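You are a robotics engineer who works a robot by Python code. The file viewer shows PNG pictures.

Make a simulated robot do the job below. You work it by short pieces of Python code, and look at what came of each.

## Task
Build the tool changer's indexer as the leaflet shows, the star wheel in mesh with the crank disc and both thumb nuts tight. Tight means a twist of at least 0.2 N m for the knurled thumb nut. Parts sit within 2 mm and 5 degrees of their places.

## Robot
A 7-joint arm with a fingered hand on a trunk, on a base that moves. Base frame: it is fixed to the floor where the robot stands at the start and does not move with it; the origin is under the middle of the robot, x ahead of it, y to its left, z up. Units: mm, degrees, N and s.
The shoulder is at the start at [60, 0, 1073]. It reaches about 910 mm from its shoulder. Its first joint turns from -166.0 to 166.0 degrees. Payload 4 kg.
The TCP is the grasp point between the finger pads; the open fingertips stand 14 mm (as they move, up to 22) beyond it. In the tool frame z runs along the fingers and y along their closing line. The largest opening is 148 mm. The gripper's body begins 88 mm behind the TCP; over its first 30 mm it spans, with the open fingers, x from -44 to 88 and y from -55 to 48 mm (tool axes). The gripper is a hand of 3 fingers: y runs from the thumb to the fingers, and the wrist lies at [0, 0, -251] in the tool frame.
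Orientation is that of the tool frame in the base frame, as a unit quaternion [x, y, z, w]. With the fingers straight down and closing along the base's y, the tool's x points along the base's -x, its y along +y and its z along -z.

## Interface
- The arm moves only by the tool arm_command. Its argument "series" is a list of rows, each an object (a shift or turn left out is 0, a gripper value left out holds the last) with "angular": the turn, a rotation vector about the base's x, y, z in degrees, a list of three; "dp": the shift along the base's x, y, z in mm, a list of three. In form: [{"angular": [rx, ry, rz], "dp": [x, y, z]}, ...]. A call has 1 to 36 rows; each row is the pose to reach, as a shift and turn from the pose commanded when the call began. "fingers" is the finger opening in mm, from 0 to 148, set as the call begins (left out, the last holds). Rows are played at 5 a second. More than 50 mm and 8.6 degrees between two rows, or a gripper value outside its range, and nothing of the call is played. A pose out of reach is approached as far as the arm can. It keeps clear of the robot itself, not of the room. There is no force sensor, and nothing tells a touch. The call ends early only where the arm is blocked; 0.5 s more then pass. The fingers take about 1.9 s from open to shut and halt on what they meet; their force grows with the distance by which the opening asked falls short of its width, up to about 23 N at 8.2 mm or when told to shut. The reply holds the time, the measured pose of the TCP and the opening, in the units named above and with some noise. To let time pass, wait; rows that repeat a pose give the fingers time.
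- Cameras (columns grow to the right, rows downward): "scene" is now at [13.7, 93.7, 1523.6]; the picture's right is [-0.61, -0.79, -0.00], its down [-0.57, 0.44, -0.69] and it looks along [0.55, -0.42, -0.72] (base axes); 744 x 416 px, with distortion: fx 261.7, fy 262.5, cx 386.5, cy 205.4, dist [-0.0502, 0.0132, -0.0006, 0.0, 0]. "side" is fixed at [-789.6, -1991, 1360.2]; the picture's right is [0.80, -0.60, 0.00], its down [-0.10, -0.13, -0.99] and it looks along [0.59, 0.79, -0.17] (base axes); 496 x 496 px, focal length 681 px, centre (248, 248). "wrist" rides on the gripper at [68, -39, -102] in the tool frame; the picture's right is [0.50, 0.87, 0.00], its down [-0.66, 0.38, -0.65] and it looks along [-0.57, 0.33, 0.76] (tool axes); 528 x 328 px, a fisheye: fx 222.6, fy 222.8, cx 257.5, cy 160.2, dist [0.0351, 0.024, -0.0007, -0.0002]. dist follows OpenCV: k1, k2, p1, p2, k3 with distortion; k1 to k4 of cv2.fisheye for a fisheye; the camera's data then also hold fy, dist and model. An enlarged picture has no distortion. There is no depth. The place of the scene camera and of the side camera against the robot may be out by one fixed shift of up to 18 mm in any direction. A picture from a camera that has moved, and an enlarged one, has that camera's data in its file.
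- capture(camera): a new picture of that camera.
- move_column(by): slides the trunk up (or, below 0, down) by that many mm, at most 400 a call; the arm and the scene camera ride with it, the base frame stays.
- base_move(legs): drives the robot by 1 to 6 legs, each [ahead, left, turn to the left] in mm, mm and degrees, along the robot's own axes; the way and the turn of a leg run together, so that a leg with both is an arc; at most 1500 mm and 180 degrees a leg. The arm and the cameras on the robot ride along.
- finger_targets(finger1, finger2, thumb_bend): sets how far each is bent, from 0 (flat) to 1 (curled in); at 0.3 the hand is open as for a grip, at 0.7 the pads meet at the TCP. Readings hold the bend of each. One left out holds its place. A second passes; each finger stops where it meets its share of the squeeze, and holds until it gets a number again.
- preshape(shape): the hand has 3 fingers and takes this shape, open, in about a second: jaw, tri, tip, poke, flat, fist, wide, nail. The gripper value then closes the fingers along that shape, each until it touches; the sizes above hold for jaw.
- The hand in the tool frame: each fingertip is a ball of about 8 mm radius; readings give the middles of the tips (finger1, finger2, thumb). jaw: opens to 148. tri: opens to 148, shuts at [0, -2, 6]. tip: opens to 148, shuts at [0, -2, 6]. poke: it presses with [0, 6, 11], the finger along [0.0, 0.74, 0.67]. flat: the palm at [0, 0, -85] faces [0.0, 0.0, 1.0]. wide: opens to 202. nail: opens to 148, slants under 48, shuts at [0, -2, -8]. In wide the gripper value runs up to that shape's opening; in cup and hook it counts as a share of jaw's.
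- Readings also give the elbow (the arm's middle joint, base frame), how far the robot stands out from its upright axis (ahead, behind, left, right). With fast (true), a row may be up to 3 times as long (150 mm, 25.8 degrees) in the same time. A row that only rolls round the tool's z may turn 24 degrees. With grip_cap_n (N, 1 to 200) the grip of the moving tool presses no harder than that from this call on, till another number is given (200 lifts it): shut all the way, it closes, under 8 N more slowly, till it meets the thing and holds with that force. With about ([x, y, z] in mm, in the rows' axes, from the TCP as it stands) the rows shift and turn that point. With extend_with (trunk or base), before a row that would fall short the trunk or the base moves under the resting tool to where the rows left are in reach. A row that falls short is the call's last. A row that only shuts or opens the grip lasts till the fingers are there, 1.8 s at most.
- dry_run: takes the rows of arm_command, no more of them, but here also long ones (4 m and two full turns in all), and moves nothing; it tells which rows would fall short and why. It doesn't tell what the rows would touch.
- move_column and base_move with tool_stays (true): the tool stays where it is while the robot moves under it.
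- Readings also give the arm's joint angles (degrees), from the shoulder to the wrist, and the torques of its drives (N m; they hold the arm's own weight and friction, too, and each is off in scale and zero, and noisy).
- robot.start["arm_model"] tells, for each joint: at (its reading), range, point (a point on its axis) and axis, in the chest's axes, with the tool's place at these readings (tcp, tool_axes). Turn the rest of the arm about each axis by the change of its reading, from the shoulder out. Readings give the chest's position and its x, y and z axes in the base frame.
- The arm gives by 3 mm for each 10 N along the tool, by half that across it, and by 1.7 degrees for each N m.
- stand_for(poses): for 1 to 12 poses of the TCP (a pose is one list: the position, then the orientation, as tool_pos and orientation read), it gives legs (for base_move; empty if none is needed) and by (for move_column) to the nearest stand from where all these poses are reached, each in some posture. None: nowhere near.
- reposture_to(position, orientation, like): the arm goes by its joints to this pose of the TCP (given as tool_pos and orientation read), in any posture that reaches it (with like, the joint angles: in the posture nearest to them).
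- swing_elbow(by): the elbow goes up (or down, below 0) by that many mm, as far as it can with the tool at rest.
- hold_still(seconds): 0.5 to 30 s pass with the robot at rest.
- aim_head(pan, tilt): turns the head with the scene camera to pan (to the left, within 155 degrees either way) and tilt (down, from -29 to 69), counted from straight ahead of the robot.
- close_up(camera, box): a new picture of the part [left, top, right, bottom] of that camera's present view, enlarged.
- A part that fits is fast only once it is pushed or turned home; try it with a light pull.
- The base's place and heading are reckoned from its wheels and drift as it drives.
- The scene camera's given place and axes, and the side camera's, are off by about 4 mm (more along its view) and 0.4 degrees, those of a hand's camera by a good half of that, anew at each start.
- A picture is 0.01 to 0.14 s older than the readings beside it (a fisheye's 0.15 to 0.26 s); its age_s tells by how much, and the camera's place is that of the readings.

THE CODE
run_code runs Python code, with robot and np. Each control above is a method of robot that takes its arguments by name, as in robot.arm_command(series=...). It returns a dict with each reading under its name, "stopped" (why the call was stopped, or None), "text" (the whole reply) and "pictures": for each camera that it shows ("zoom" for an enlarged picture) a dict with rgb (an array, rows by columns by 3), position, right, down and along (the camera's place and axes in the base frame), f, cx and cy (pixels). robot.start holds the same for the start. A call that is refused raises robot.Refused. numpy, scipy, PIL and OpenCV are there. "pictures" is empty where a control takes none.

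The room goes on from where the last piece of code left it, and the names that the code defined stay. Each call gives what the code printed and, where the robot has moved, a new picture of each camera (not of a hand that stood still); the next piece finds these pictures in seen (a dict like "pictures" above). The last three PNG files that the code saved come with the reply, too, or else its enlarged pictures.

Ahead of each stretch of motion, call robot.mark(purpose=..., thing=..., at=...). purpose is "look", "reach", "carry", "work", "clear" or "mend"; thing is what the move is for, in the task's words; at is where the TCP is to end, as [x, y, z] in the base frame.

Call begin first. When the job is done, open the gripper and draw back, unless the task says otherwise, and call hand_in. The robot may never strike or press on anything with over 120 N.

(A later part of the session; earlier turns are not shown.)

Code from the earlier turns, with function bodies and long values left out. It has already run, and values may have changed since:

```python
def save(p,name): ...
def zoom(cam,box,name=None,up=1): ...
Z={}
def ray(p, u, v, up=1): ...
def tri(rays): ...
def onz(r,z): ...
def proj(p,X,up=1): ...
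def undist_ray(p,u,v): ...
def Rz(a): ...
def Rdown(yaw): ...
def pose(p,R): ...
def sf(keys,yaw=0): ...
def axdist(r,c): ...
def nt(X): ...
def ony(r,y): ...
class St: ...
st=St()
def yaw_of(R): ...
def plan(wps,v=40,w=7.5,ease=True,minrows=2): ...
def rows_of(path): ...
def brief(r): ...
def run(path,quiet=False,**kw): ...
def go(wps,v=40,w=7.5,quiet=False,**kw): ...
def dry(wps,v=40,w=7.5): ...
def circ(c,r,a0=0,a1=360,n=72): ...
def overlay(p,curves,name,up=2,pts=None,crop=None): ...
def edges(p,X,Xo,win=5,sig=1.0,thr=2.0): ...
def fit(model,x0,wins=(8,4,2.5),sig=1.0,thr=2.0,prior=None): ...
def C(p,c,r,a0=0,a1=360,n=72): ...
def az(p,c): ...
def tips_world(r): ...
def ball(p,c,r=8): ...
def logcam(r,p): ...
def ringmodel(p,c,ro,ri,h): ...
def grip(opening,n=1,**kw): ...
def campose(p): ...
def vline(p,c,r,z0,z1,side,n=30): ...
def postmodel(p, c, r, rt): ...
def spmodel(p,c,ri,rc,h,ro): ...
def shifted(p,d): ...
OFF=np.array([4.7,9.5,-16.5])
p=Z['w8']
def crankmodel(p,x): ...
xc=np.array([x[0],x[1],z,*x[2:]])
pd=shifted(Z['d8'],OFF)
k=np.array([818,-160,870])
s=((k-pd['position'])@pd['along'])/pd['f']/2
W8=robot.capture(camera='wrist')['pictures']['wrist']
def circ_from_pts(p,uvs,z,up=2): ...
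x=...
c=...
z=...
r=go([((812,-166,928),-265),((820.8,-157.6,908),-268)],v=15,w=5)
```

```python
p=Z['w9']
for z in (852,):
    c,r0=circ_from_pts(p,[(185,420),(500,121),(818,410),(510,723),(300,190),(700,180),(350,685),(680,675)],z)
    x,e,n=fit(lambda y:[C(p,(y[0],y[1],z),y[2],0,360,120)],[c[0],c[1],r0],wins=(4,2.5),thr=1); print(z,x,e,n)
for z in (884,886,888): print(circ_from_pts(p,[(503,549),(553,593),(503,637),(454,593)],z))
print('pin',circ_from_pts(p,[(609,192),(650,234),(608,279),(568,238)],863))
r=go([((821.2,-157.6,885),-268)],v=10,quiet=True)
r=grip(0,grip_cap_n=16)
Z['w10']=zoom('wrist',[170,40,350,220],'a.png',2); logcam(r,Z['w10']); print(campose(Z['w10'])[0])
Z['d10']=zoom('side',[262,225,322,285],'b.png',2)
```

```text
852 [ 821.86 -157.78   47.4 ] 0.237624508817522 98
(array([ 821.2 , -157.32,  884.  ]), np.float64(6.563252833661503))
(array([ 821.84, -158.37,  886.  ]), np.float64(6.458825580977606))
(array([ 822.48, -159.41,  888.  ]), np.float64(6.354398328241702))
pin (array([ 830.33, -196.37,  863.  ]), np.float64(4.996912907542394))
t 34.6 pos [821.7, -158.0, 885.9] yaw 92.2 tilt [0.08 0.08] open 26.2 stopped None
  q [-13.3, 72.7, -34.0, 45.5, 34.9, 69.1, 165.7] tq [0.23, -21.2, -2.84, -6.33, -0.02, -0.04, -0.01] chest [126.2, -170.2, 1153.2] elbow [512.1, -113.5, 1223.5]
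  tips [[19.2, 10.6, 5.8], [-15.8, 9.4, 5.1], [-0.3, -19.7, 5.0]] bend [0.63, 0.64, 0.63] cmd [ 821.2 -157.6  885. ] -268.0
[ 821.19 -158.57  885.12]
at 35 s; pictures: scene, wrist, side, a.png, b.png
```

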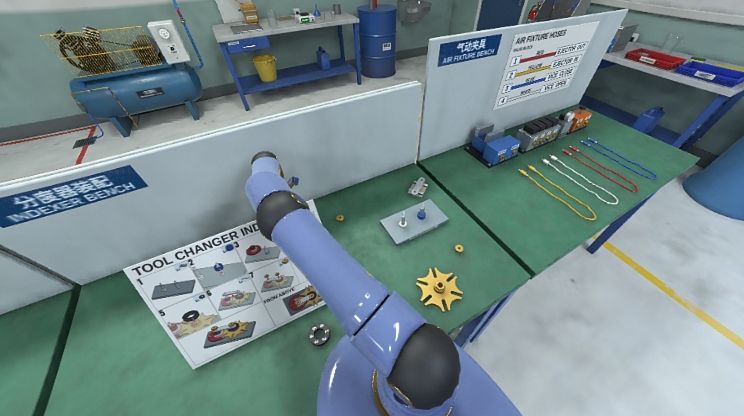

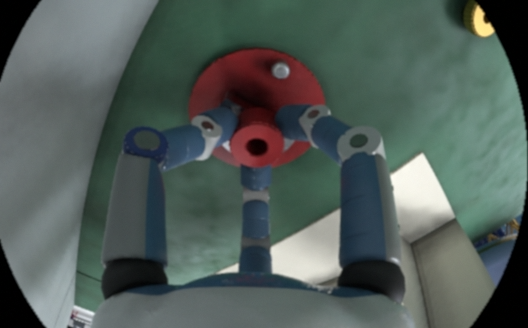

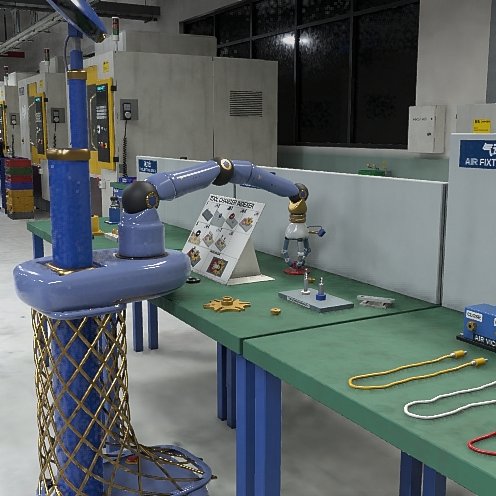

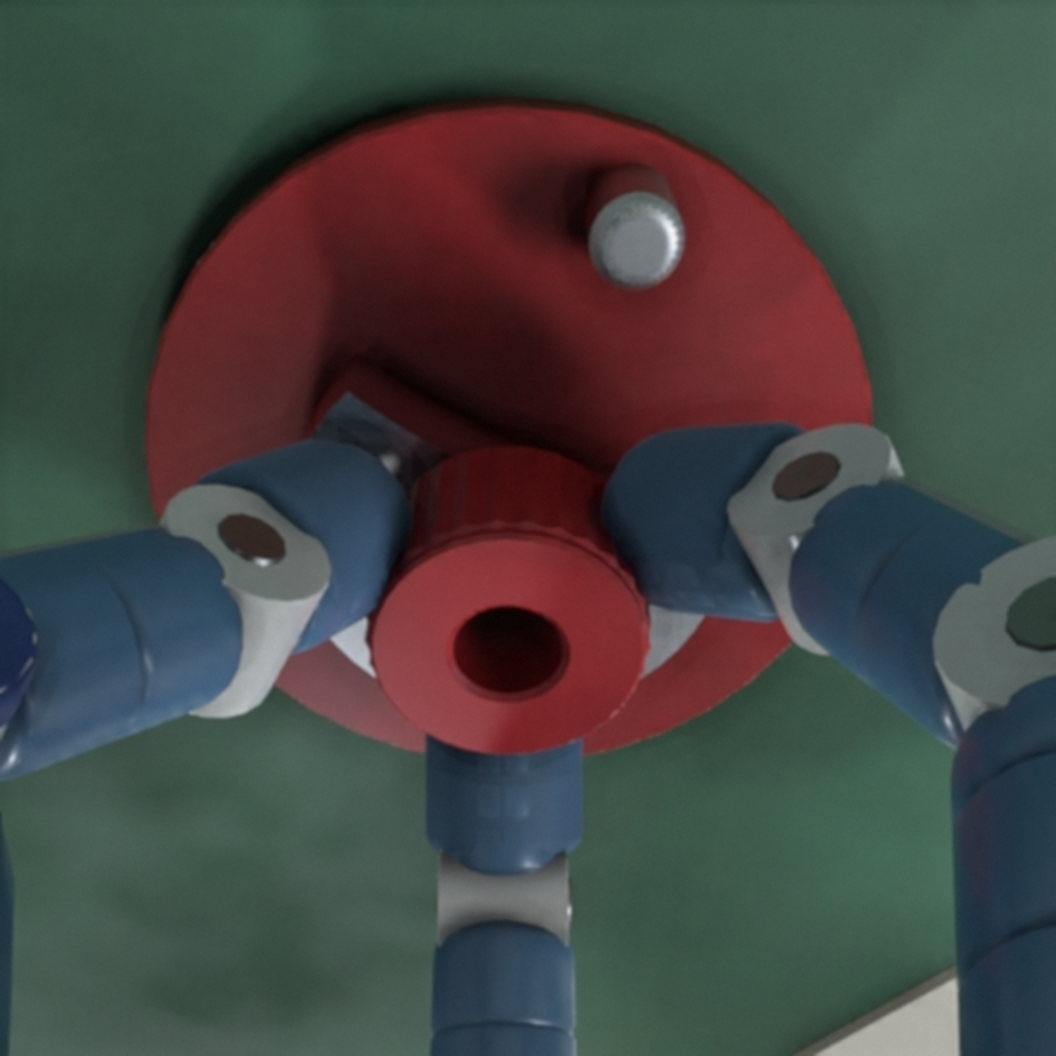

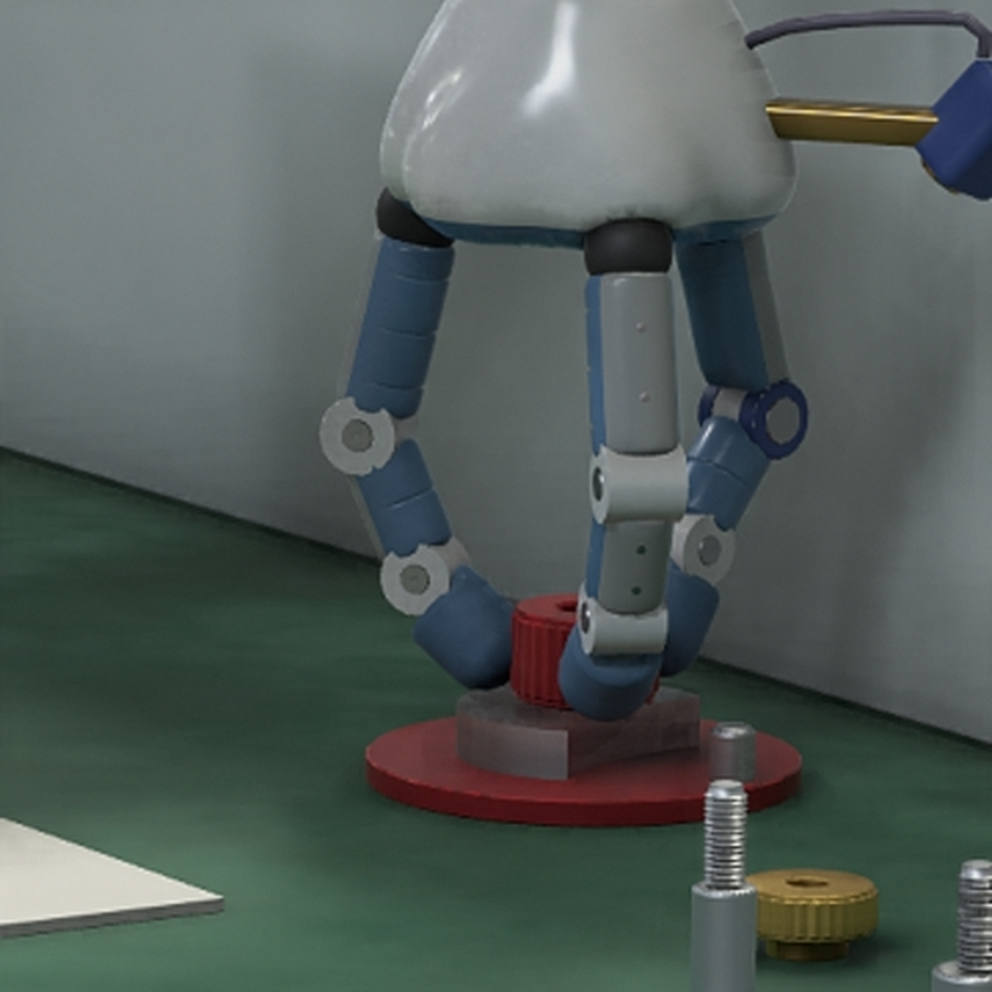

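```python
robot.mark(purpose='carry',thing='crank disc',at=[572,-475,905])
r=go([((820,-160,905),-268),((808,-235,955),-266),((745,-360,992),-228),((640,-450,995),-160),((572.5,-475.4,985),-108.4)],v=35,w=7)
Z['w11']=zoom('wrist',[170,40,350,220],'a.png',2); logcam(r,Z['w11']); print(campose(Z['w11'])[0])
Z['d11']=zoom('side',[275,245,335,305],'b.png',2)
```

```text
t 40.8 pos [573.3, -475.6, 985.5] yaw -108.3 tilt [-0.04  0.25] open 26.0 stopped None
  q [34.7, 34.3, -4.9, 94.5, 3.6, 51.5, -22.7] tq [-0.15, -15.3, -0.35, -7.04, -0.01, 0.16, -0.01] chest [125.9, -170.5, 1153.2] elbow [362.3, -298.4, 1410.7]
  tips [[19.2, 10.6, 5.8], [-15.8, 9.8, 4.3], [-0.3, -19.7, 5.0]] bend [0.63, 0.65, 0.63] cmd [ 572.5 -475.4  985. ] -108.39999999999999
[ 571.54 -474.32  984.54]
at 41 s; pictures: scene, wrist, side, a.png, b.png
```

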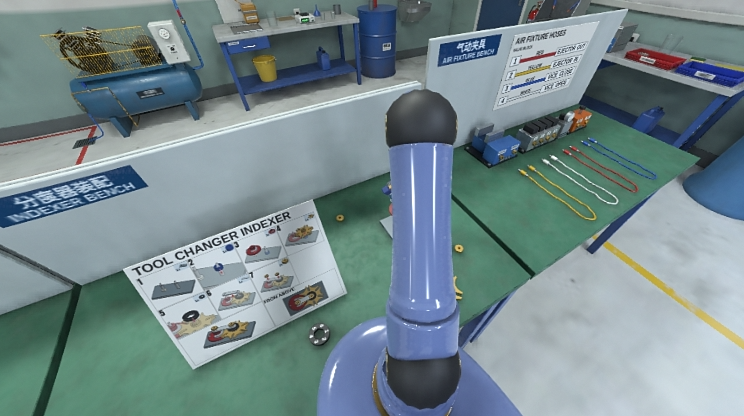

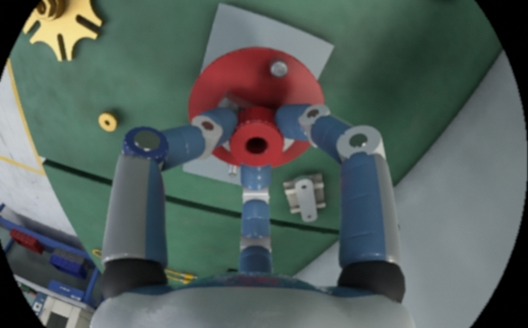

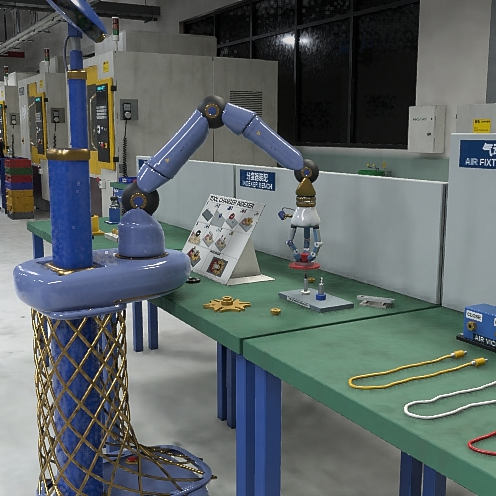

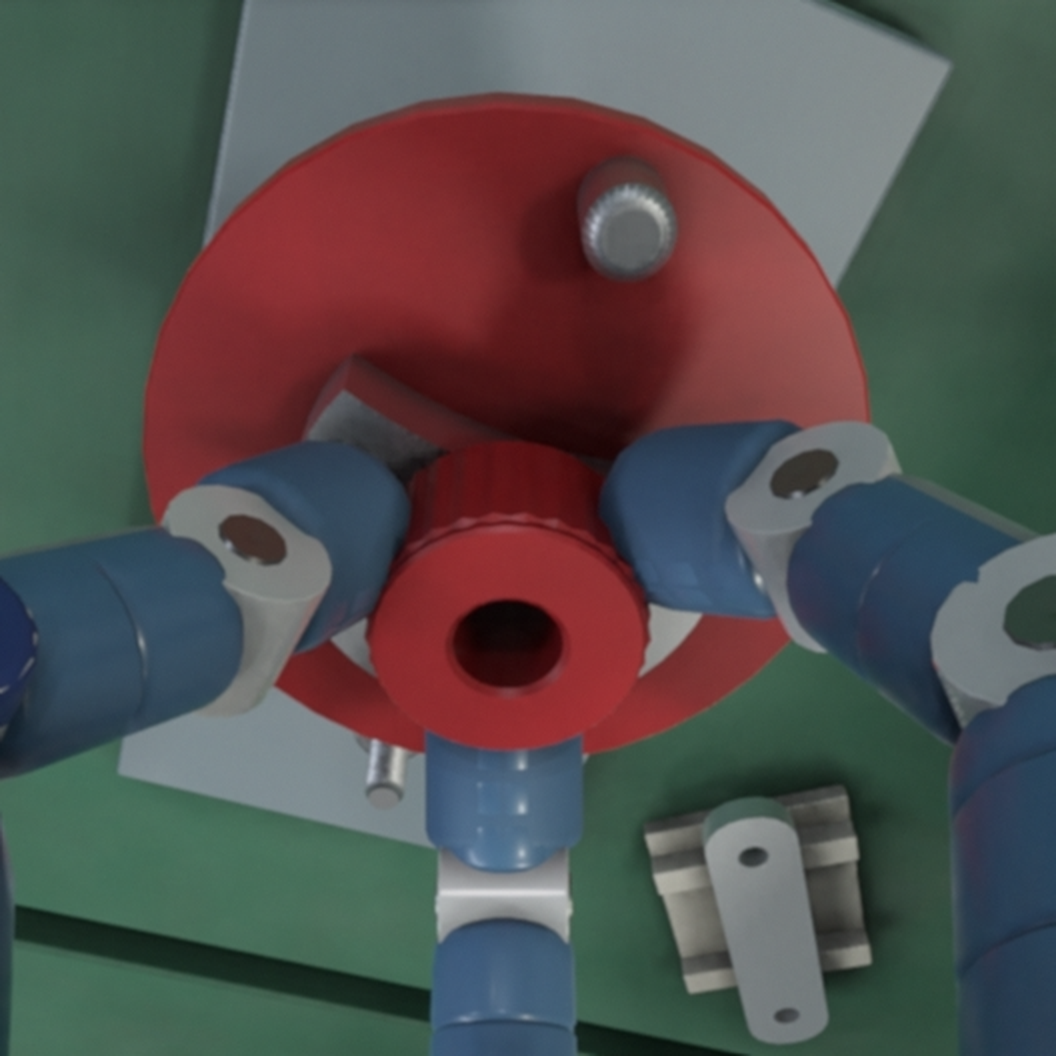

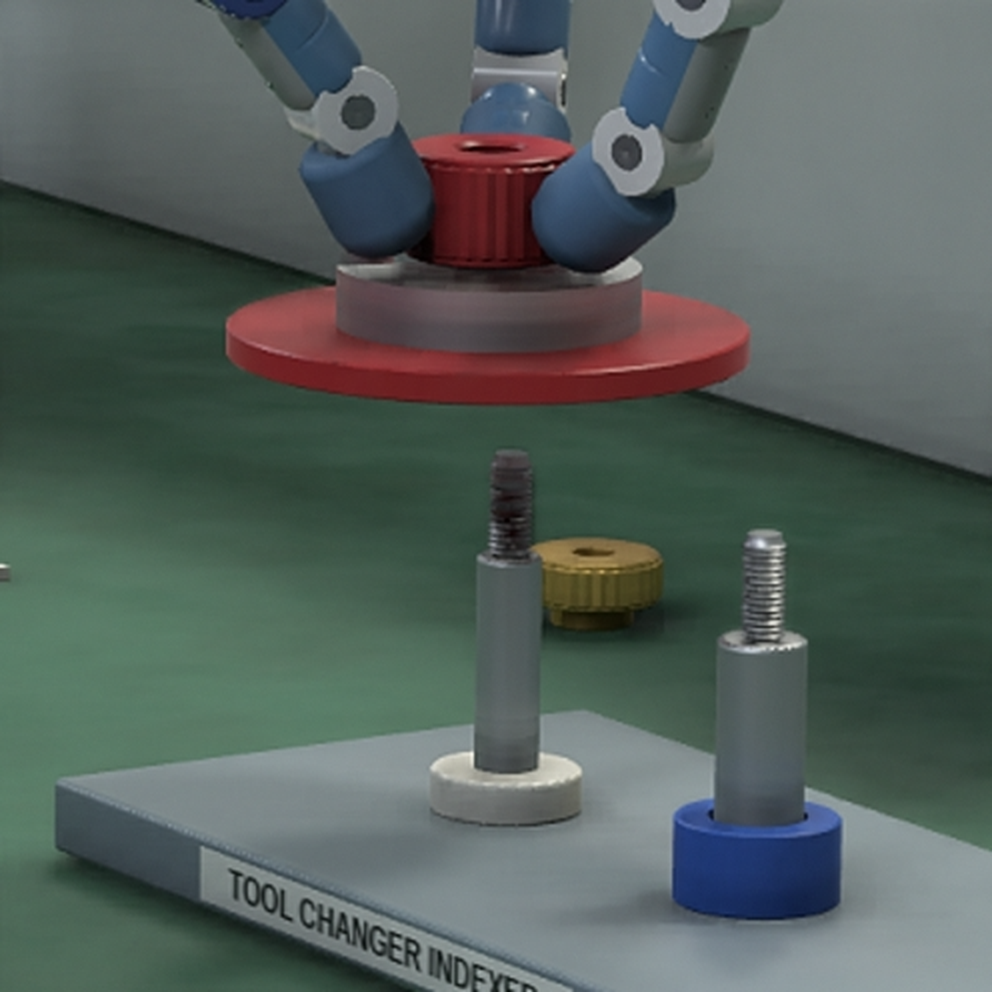

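```python
Z['w11b']=zoom('wrist',[210,145,260,195],'a.png',2)
Z['w11c']=zoom('wrist',[190,0,340,80],'b.png',2)
Z['w11d']=zoom('wrist',[270,160,340,230],'c.png',2)
p=Z['w11']
c,r0=circ_from_pts(p,[(143,430),(505,107),(868,410),(260,200),(760,200),(320,710),(720,715)],954)
zt=954
for zt in (952,954,956):
    c,r0=circ_from_pts(p,[(143,430),(505,107),(868,410),(260,200),(760,200),(320,710),(720,715)],zt)
    a=az(p,c)
    x,e,n=fit(lambda y:[C(p,(y[0],y[1],zt),y[2],a+50,a+75,30),C(p,(y[0],y[1],zt),y[2],a+285,a+310,30),C(p,(y[0],y[1],zt),y[2],a+130,a+160,30),C(p,(y[0],y[1],zt),y[2],a+200,a+225,30),C(p,(y[0],y[1],zt-y[3]),y[2],a-30,a+30,30)],[c[0],c[1],r0,5],wins=(4,2.5),thr=1); print(zt,x,e,n)
for z in (984,986,988): print(circ_from_pts(p,[(508,599),(568,646),(508,695),(447,646)],z))
print('pin',circ_from_pts(p,[(629,205),(657,234),(629,262),(601,234)],965))
for z in (928,929.5,931): print('Btop',onz(ray(p,384,795,2),z))
print('corner',onz(ray(p,950,65,2),861.5),onz(ray(p,119,772,2),861.5))
# A-B vector from the earlier hand pictures
for k,uv in (('w7a',(741,616)),):
    for z in (928,929.5,931): print(onz(ray(Z[k],*uv,2),z))
```

```text
952 [ 570.93 -473.46   48.02    4.72] 0.20423759997761956 150
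954 [ 570.71 -472.34   47.31    4.66] 0.19356703055038502 150
956 [ 570.49 -471.23   46.59    4.59] 0.19734538494355003 150
(array([ 571.27, -474.3 ,  984.  ]), np.float64(6.848218316011758))
(array([ 570.98, -472.82,  986.  ]), np.float64(6.715113975584411))
(array([ 570.68, -471.34,  988.  ]), np.float64(6.582009635109459))
pin (array([ 575.68, -433.08,  965.  ]), np.float64(2.881073428562504))
Btop [ 562.96 -555.87  928.  ]
Btop [ 562.9  -554.38  929.5 ]
Btop [ 562.83 -552.89  931.  ]
corner [ 639.83 -423.8   861.5 ] [ 493.74 -627.81  861.5 ]
[ 575.43 -477.11  928.  ]
[ 574.46 -477.18  929.5 ]
[ 573.5  -477.25  931.  ]
at 41 s; pictures: a.png, b.png, c.png
```

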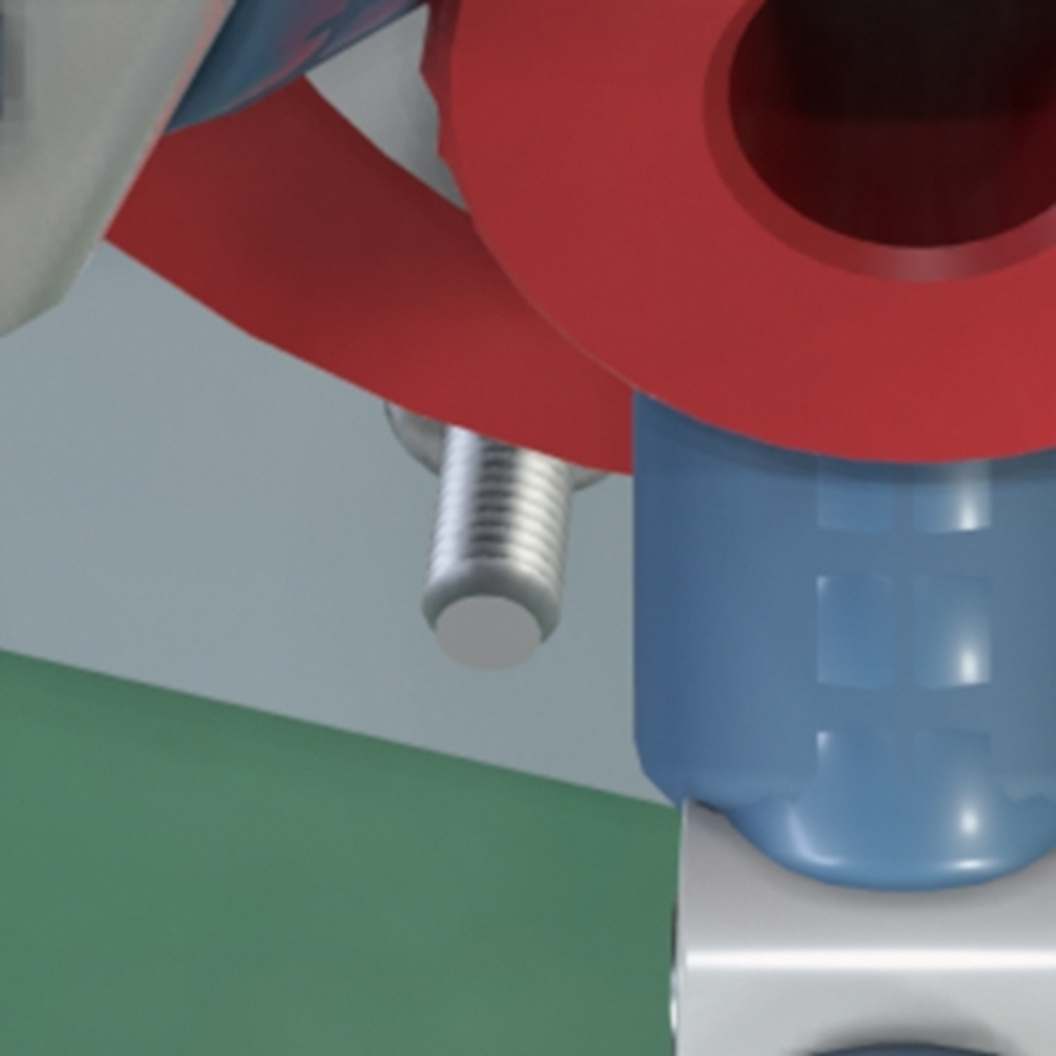

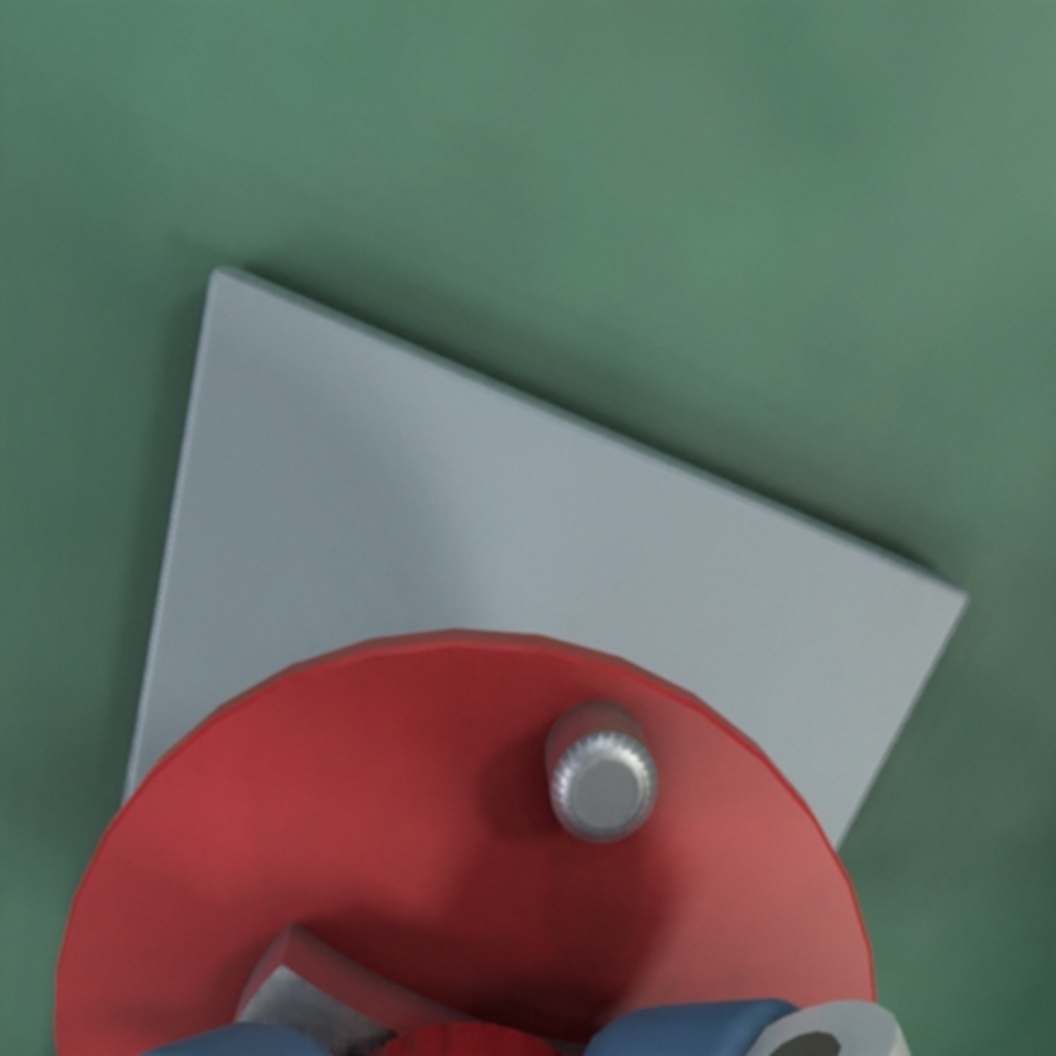

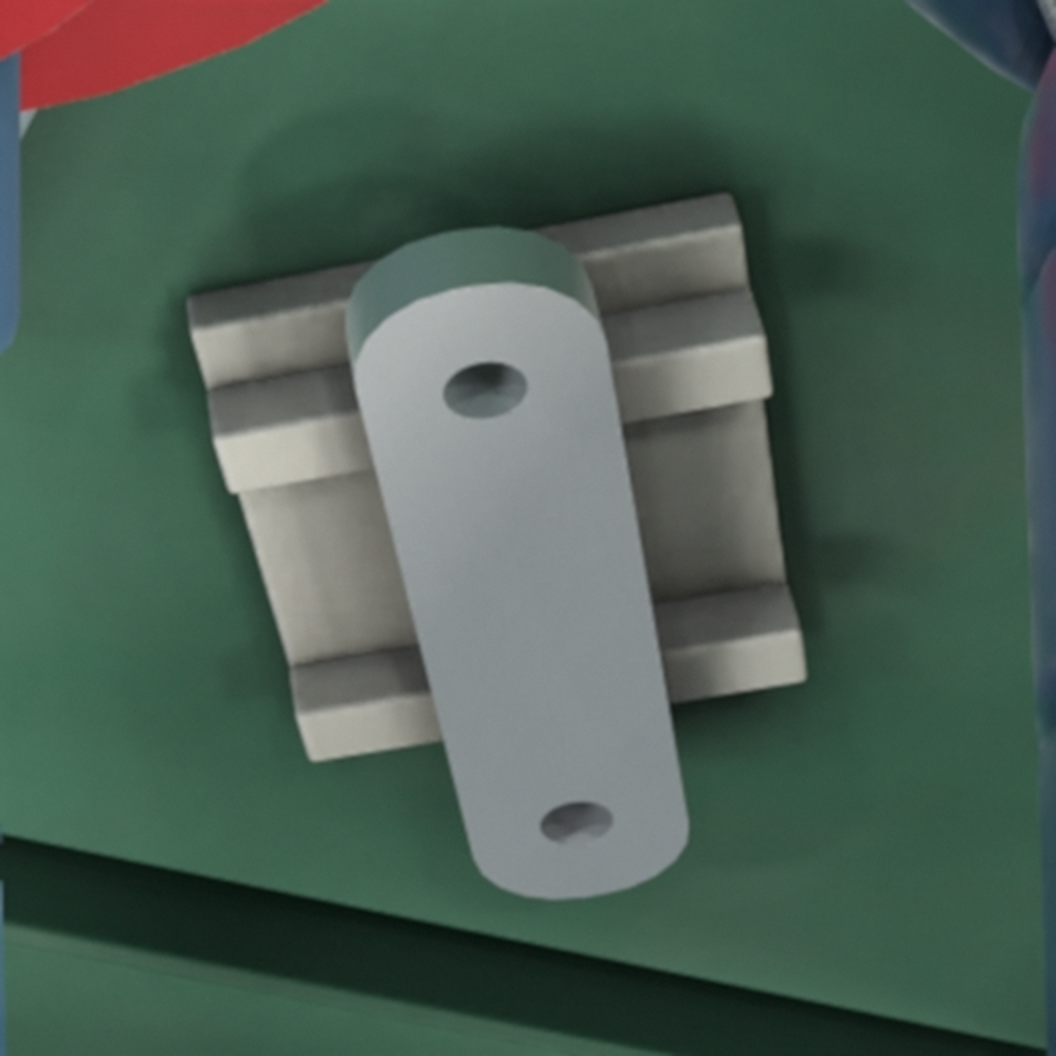

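```python
b=st.p+np.array([3.3,-3.4,0])
r=go([(b+np.array([0,0,-10]),-109.1),(b+np.array([0,0,-32]),-109.1)],v=7)
Z['w12']=zoom('wrist',[170,40,350,220],'a.png',2); logcam(r,Z['w12']); print(campose(Z['w12'])[0])
Z['d12']=zoom('side',[275,250,335,310],'b.png',2)
```

```text
t 42.4 pos [576.1, -480.5, 954.2] yaw -108.8 tilt [-0.13  0.19] open 26.2 stopped None
  q [34.8, 38.2, -4.8, 94.0, 4.0, 48.2, -22.6] tq [0.13, -16.54, -0.22, -6.24, -0.05, 0.06, 0.02] chest [126.0, -170.5, 1153.2] elbow [376.2, -307.0, 1394.5]
  tips [[19.2, 10.6, 5.8], [-15.8, 9.8, 4.3], [-0.3, -19.7, 5.0]] bend [0.63, 0.65, 0.63] cmd [ 575.8 -478.8  953. ] -109.1
[ 576.18 -478.86  953.8 ]
at 42 s; pictures: scene, wrist, side, a.png, b.png
```

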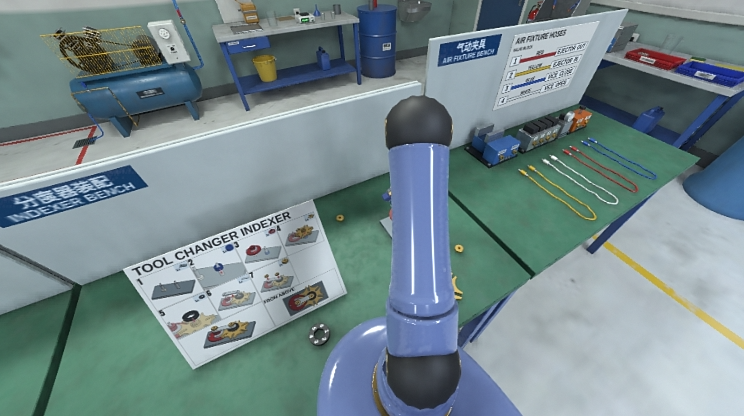

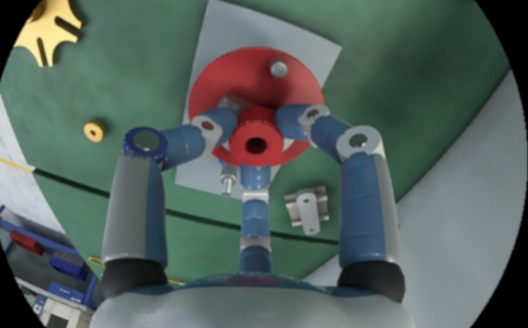

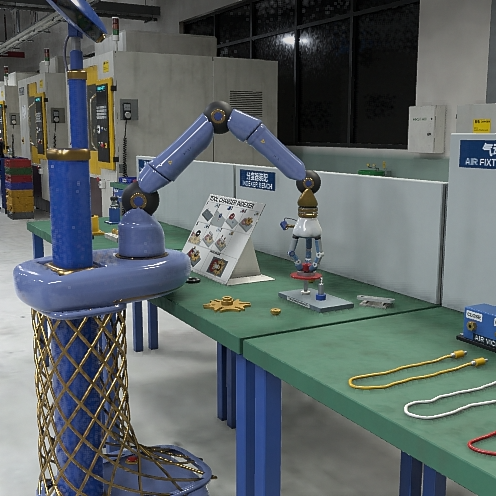

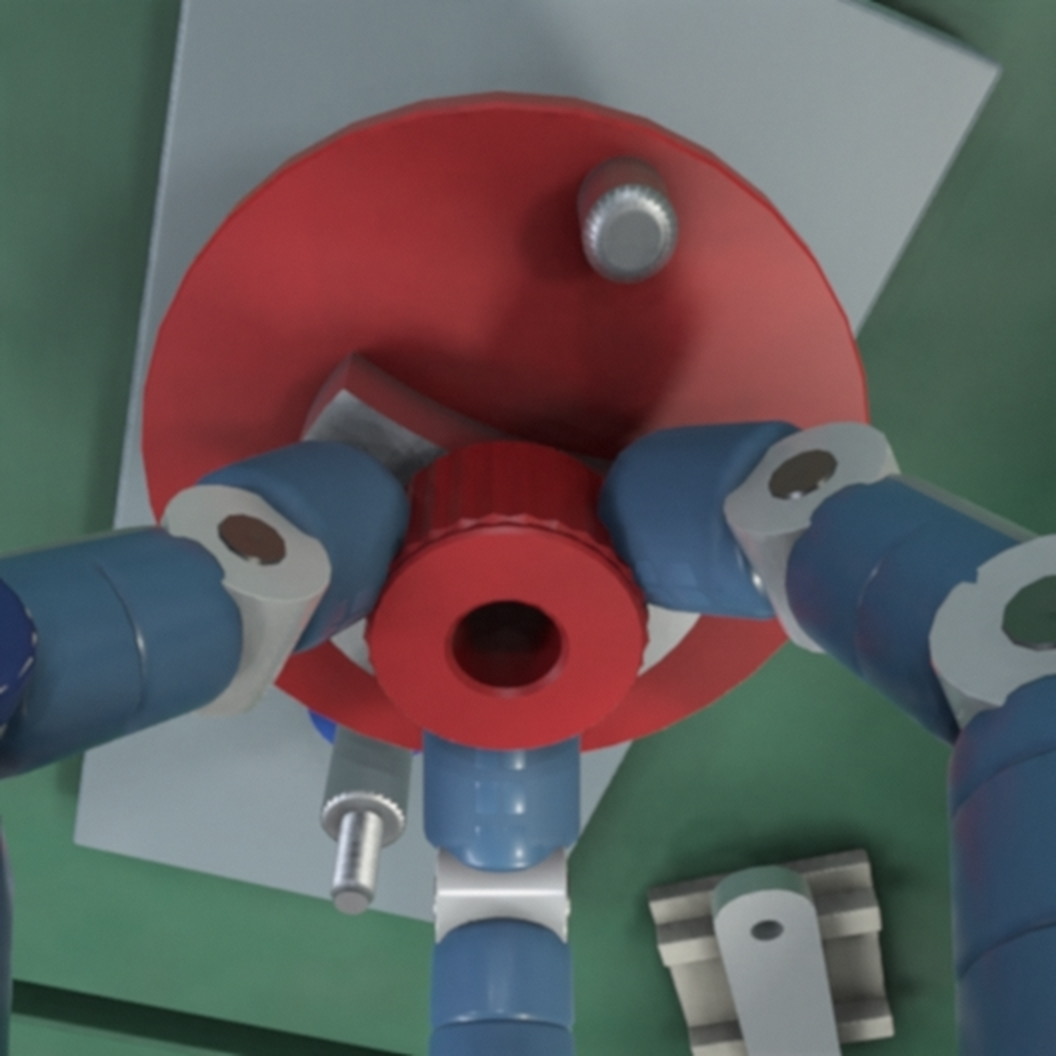

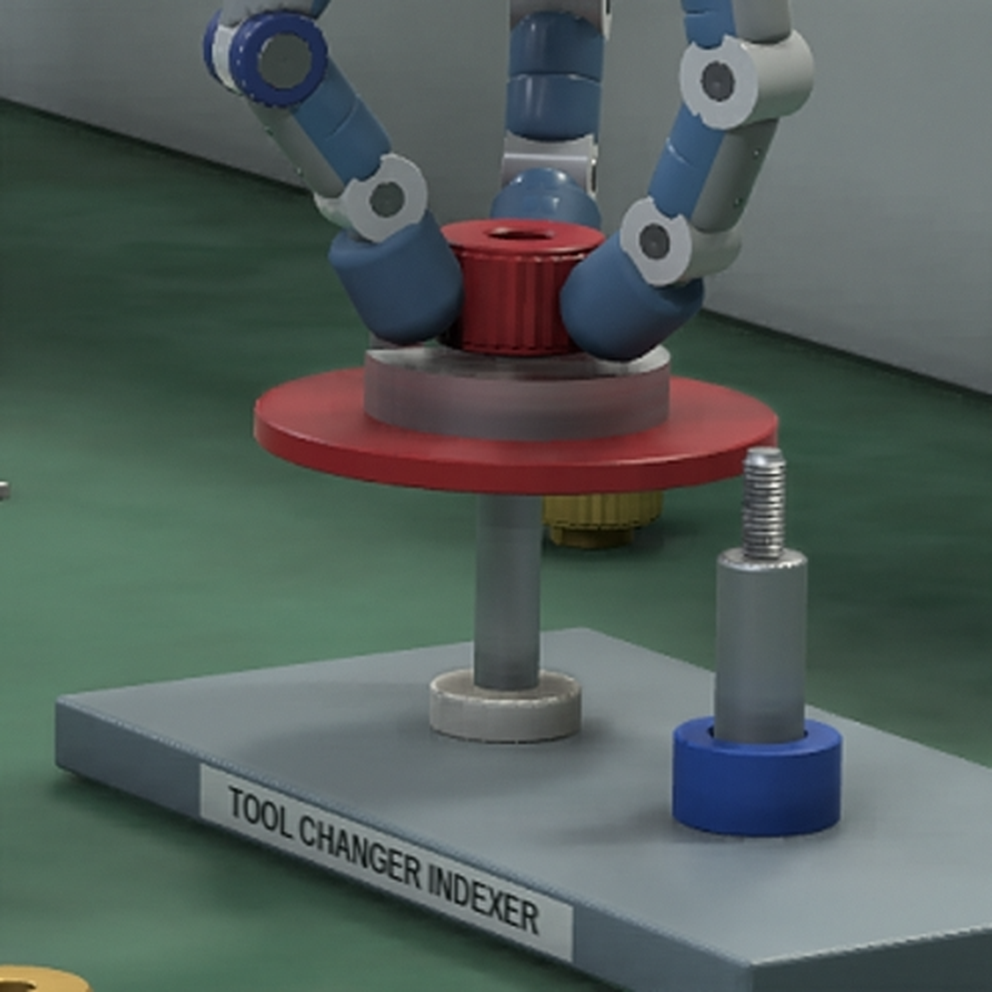

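```python
p=Z['w12']; tz=campose(p)[0][2]
zt=tz-31.0
c,r0=circ_from_pts(p,[(143,430),(505,107),(868,410),(260,200),(760,200),(320,710),(720,715)],zt); a=az(p,c)
x,e,n=fit(lambda y:[C(p,(y[0],y[1],zt),y[2],a+50,a+75,30),C(p,(y[0],y[1],zt),y[2],a+285,a+310,30),C(p,(y[0],y[1],zt),y[2],a+130,a+160,30),C(p,(y[0],y[1],zt),y[2],a+200,a+225,30),C(p,(y[0],y[1],zt-y[3]),y[2],a-30,a+30,30)],[c[0],c[1],r0,5],wins=(4,2.5),thr=1); print(zt,x,e,n)
AB=80*np.array([np.cos(np.radians(82.2)),np.sin(np.radians(82.2)),0])
for z in (928.5,929.5,930.5): 
    Bt=onz(ray(p,351,902,2),z); print('A from Btop',Bt+AB, Bt[:2]+AB[:2]-x[:2])
print('corner',onz(ray(p,1000,68,2),861.5),onz(ray(p,75,842,2),861.5))
def side_edges(pd,v0,v1,u0,u1,ch=lambda g:g[...,0]-g[...,1]):
    g=ch(pd['rgb'].astype(float))[v0:v1].mean(0); d=np.abs(np.gradient(g)); i=u0+d[u0:u1].argmax()
    w=d[i-2:i+3]; return (w*np.arange(i-2,i+3)).sum()/w.sum()
pd=Z['d12']
L=side_edges(pd,208,214,120,134);Rr=side_edges(pd,208,214,382,396); print(L,Rr,(L+Rr)/2)
lum=lambda g:g[...,2]
l=side_edges(pd,285,300,232,244,lum);r_=side_edges(pd,285,300,264,276,lum); print(l,r_,(l+r_)/2)
q=proj(shifted(pd,OFF),np.array([[573.8,-475.7,890],[573.8,-475.7,920]])); print(q, (q[1,0]-q[0,0])/(q[1,1]-q[0,1]))
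```

```text
922.7986254211826 [ 575.14 -477.06   47.38    4.63] 0.22020741405009112 148
A from Btop [ 574.41 -477.16  928.5 ] [-0.74 -0.1 ]
A from Btop [ 574.39 -475.95  929.5 ] [-0.75  1.11]
A from Btop [ 574.37 -474.74  930.5 ] [-0.77  2.32]
corner [ 640.78 -424.24  861.5 ] [ 494.53 -628.12  861.5 ]
126.91343963553531 388.2954739538856 257.6044567947105
237.55676855895197 269.4271844660194 253.49197651248568
[[256.14 287.85]
 [257.3  207.81]] -0.014465934126755071
at 42 s; pictures: none, as the robot has not moved
```

```python
b=st.p+np.array([-0.75,0.8,0])
path=[np.r_[b+np.array([0,0,-d]),st.yaw] for d in (2,4.5,7,9.5,13,19,27,35,41.5,45,46.2)]
r=run(path)
Z['w13']=zoom('wrist',[170,40,350,220],'a.png',2); logcam(r,Z['w13']); print(campose(Z['w13'])[0])
Z['d13']=zoom('side',[275,255,335,315],'b.png',2)
Z['w13s']=zoom('wrist',[0,0,100,90]); Z['w13n']=zoom('wrist',[45,110,105,170])
```

```text
t 45.1 pos [575.8, -479.3, 910.1] yaw -108.8 tilt [-0.13  0.19] open 26.2 stopped None
  q [35.2, 42.8, -4.4, 95.1, 4.5, 42.4, -23.0] tq [-0.19, -15.99, 0.0, -5.11, 0.06, 0.15, 0.04] chest [125.9, -170.4, 1153.2] elbow [394.2, -319.1, 1375.5]
  tips [[19.2, 10.6, 5.8], [-16.7, 9.1, 5.7], [-0.3, -19.7, 5.0]] bend [0.63, 0.65, 0.63] cmd [ 575.05 -478.    906.8 ] -109.1
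[ 575.75 -477.92  907.81]
at 45 s; pictures: scene, wrist, side, a.png, b.png
```

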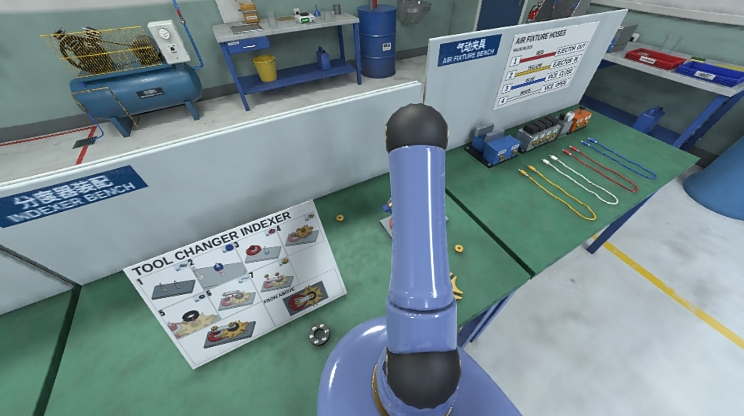

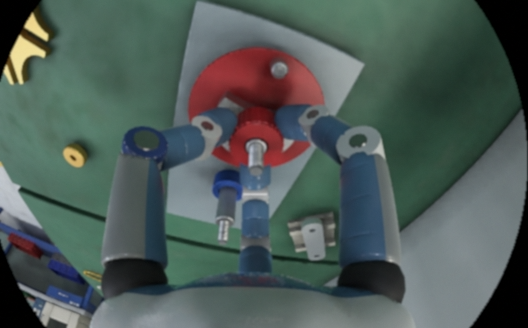

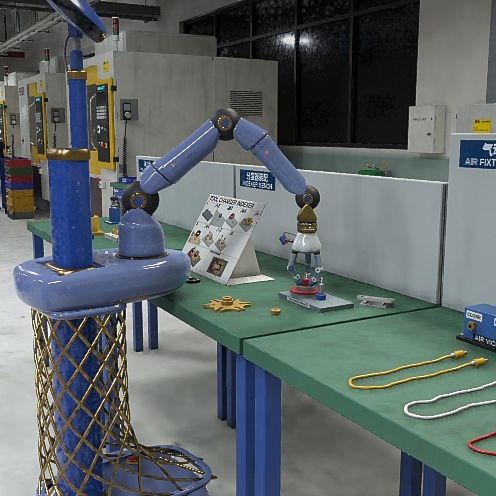

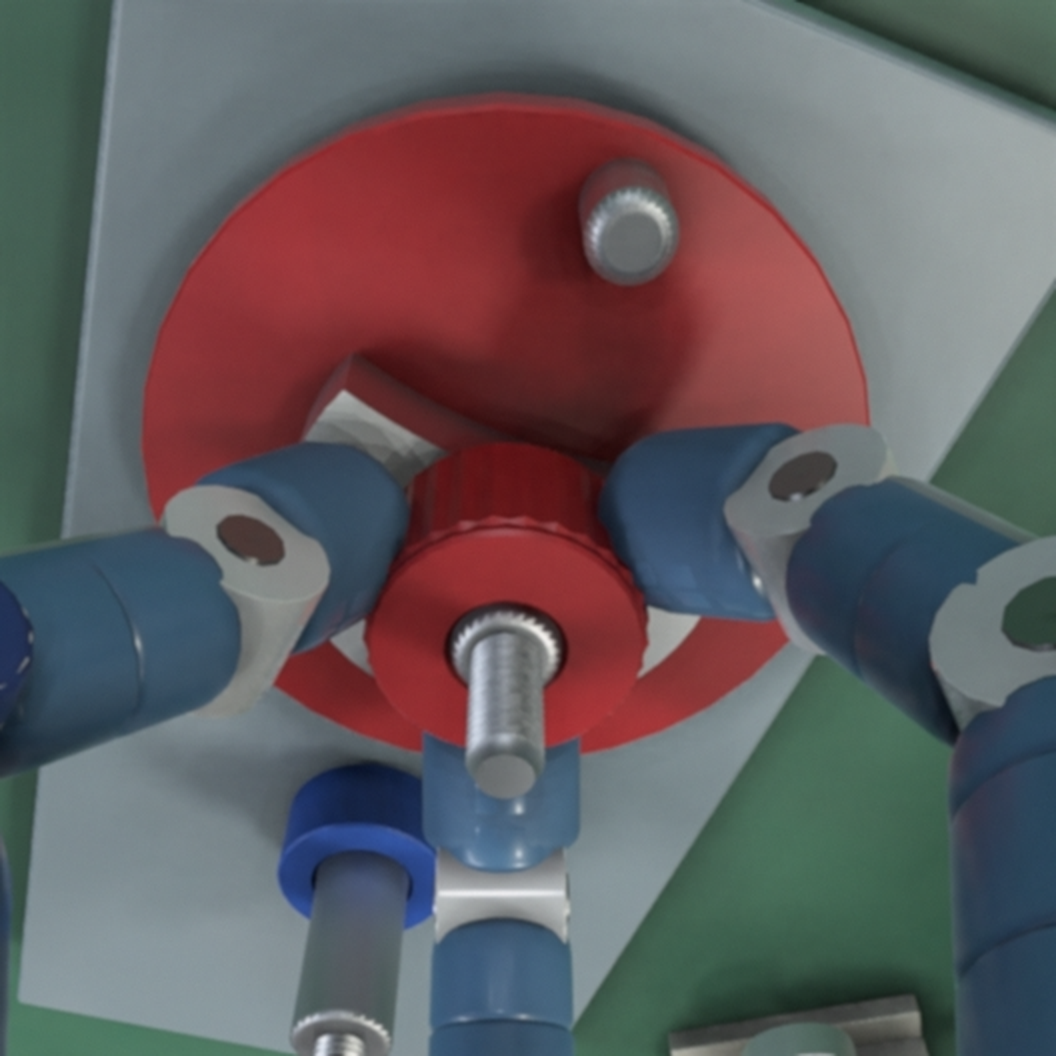

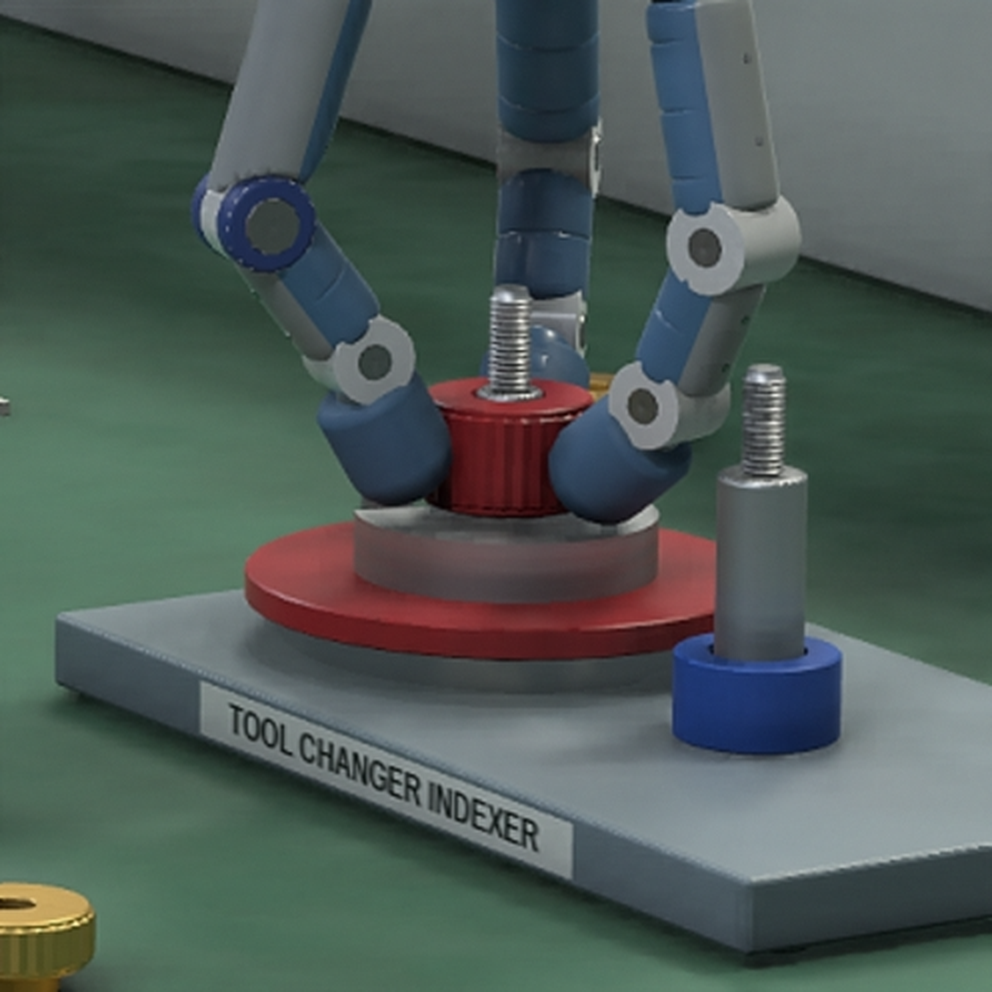

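```python
def star_curves(c,ang,Rt=69.3,w=5.5,ra=28.6,rb=40.0,ks=range(6),ka=range(6)):
    out=[]
    for k in ks:
        a=np.radians(ang+60*k); e=np.array([np.cos(a),np.sin(a),0]); f=np.array([-e[1],e[0],0])
        s=np.linspace(rb+3,Rt-3,10)[:,None]
        for sg in (1,-1): X=c+s*e+sg*w*f; out.append((X,X+0.2*e))
    for k in ka:
        a=ang+30+60*k; cc=c+80*np.array([np.cos(np.radians(a)),np.sin(np.radians(a)),0])
        out.append((circ(cc,ra,a+180-48,a+180+48,20),circ(cc,ra,a+180-47.5,a+180+48.5,20)))
    return out
def star_model(p,c,ang,vis=True,**kw):
    # only edges whose side wall faces away from the camera are clean silhouettes of the top face
    L=[]
    for X,Xo in star_curves(np.array(c,float),ang,**kw): L.append((p,X,Xo))
    return L
p=Z['w4b']
z=857
cs,r0=circ_from_pts(p,[(298,131),(148,191),(180,355),(313,445),(430,414),(446,274)],z,up=1); print(cs,r0)
X=onz(ray(p,298,131,1),z); a0=np.degrees(np.arctan2(*(X-cs)[1::-1])); print(a0)
x,e,n=fit(lambda x:star_model(p,(x[0],x[1],z),x[2],w=x[3],ra=x[4]),[cs[0],cs[1],a0,5.5,28.6],wins=(5,3,2),thr=5); print(x,e,n)
x,e,n=fit(lambda x:star_model(p,(x[0],x[1],x[5]),x[2],w=x[3],ra=x[4]),[*x,z],wins=(3,2),thr=5); print(x,e,n)
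overlay(p,[m[1] for m in star_model(p,(x[0],x[1],x[5]),x[2],w=x[3],ra=x[4])],'a.png',2)
hexv=[(275,294),(311,300),(328,337),(308,362),(273,353),(256,323)]
for zz in (875,):
    H=np.array([onz(ray(p,u,v,1),zz) for u,v in hexv]); hc=H.mean(0); print('hex',hc,np.linalg.norm(H-hc,axis=1),np.degrees(np.arctan2((H-hc)[:,1],(H-hc)[:,0]))%60)
ps=shifted(Z['s_small'],OFF)
H=np.array([onz(ray(ps,u,v,1.6),860) for u,v in [(816,268),(888,278),(906,338),(851,389),(777,378),(760,319)]]); hc=H.mean(0); print('dial hex',hc,np.linalg.norm(H-hc,axis=1),np.degrees(np.arctan2((H-hc)[:,1],(H-hc)[:,0]))%60)
Z['d_star']=zoom('side',[197,275,257,335],'b.png',2)
```

```text
[ 328.12 -412.    857.  ] 69.31175188613715
92.67892556210211
[ 327.81 -411.9    92.53    5.18   28.71] 0.0178255275782834 240
[ 327.1  -412.74   92.54    5.22   28.34  854.93] 0.01544981976769724 240
hex [ 327.9  -411.49  875.  ] [14.3  16.76 15.23 14.71 15.91 15.05] [57.08  1.64  4.17 57.1  58.03  7.6 ]
dial hex [429.37 -65.25 860.  ] [15.09 15.36 14.93 15.04 15.21 14.94] [41.42 42.64 43.05 41.78 42.12 44.13]
at 45 s; pictures: a.png, b.png
```

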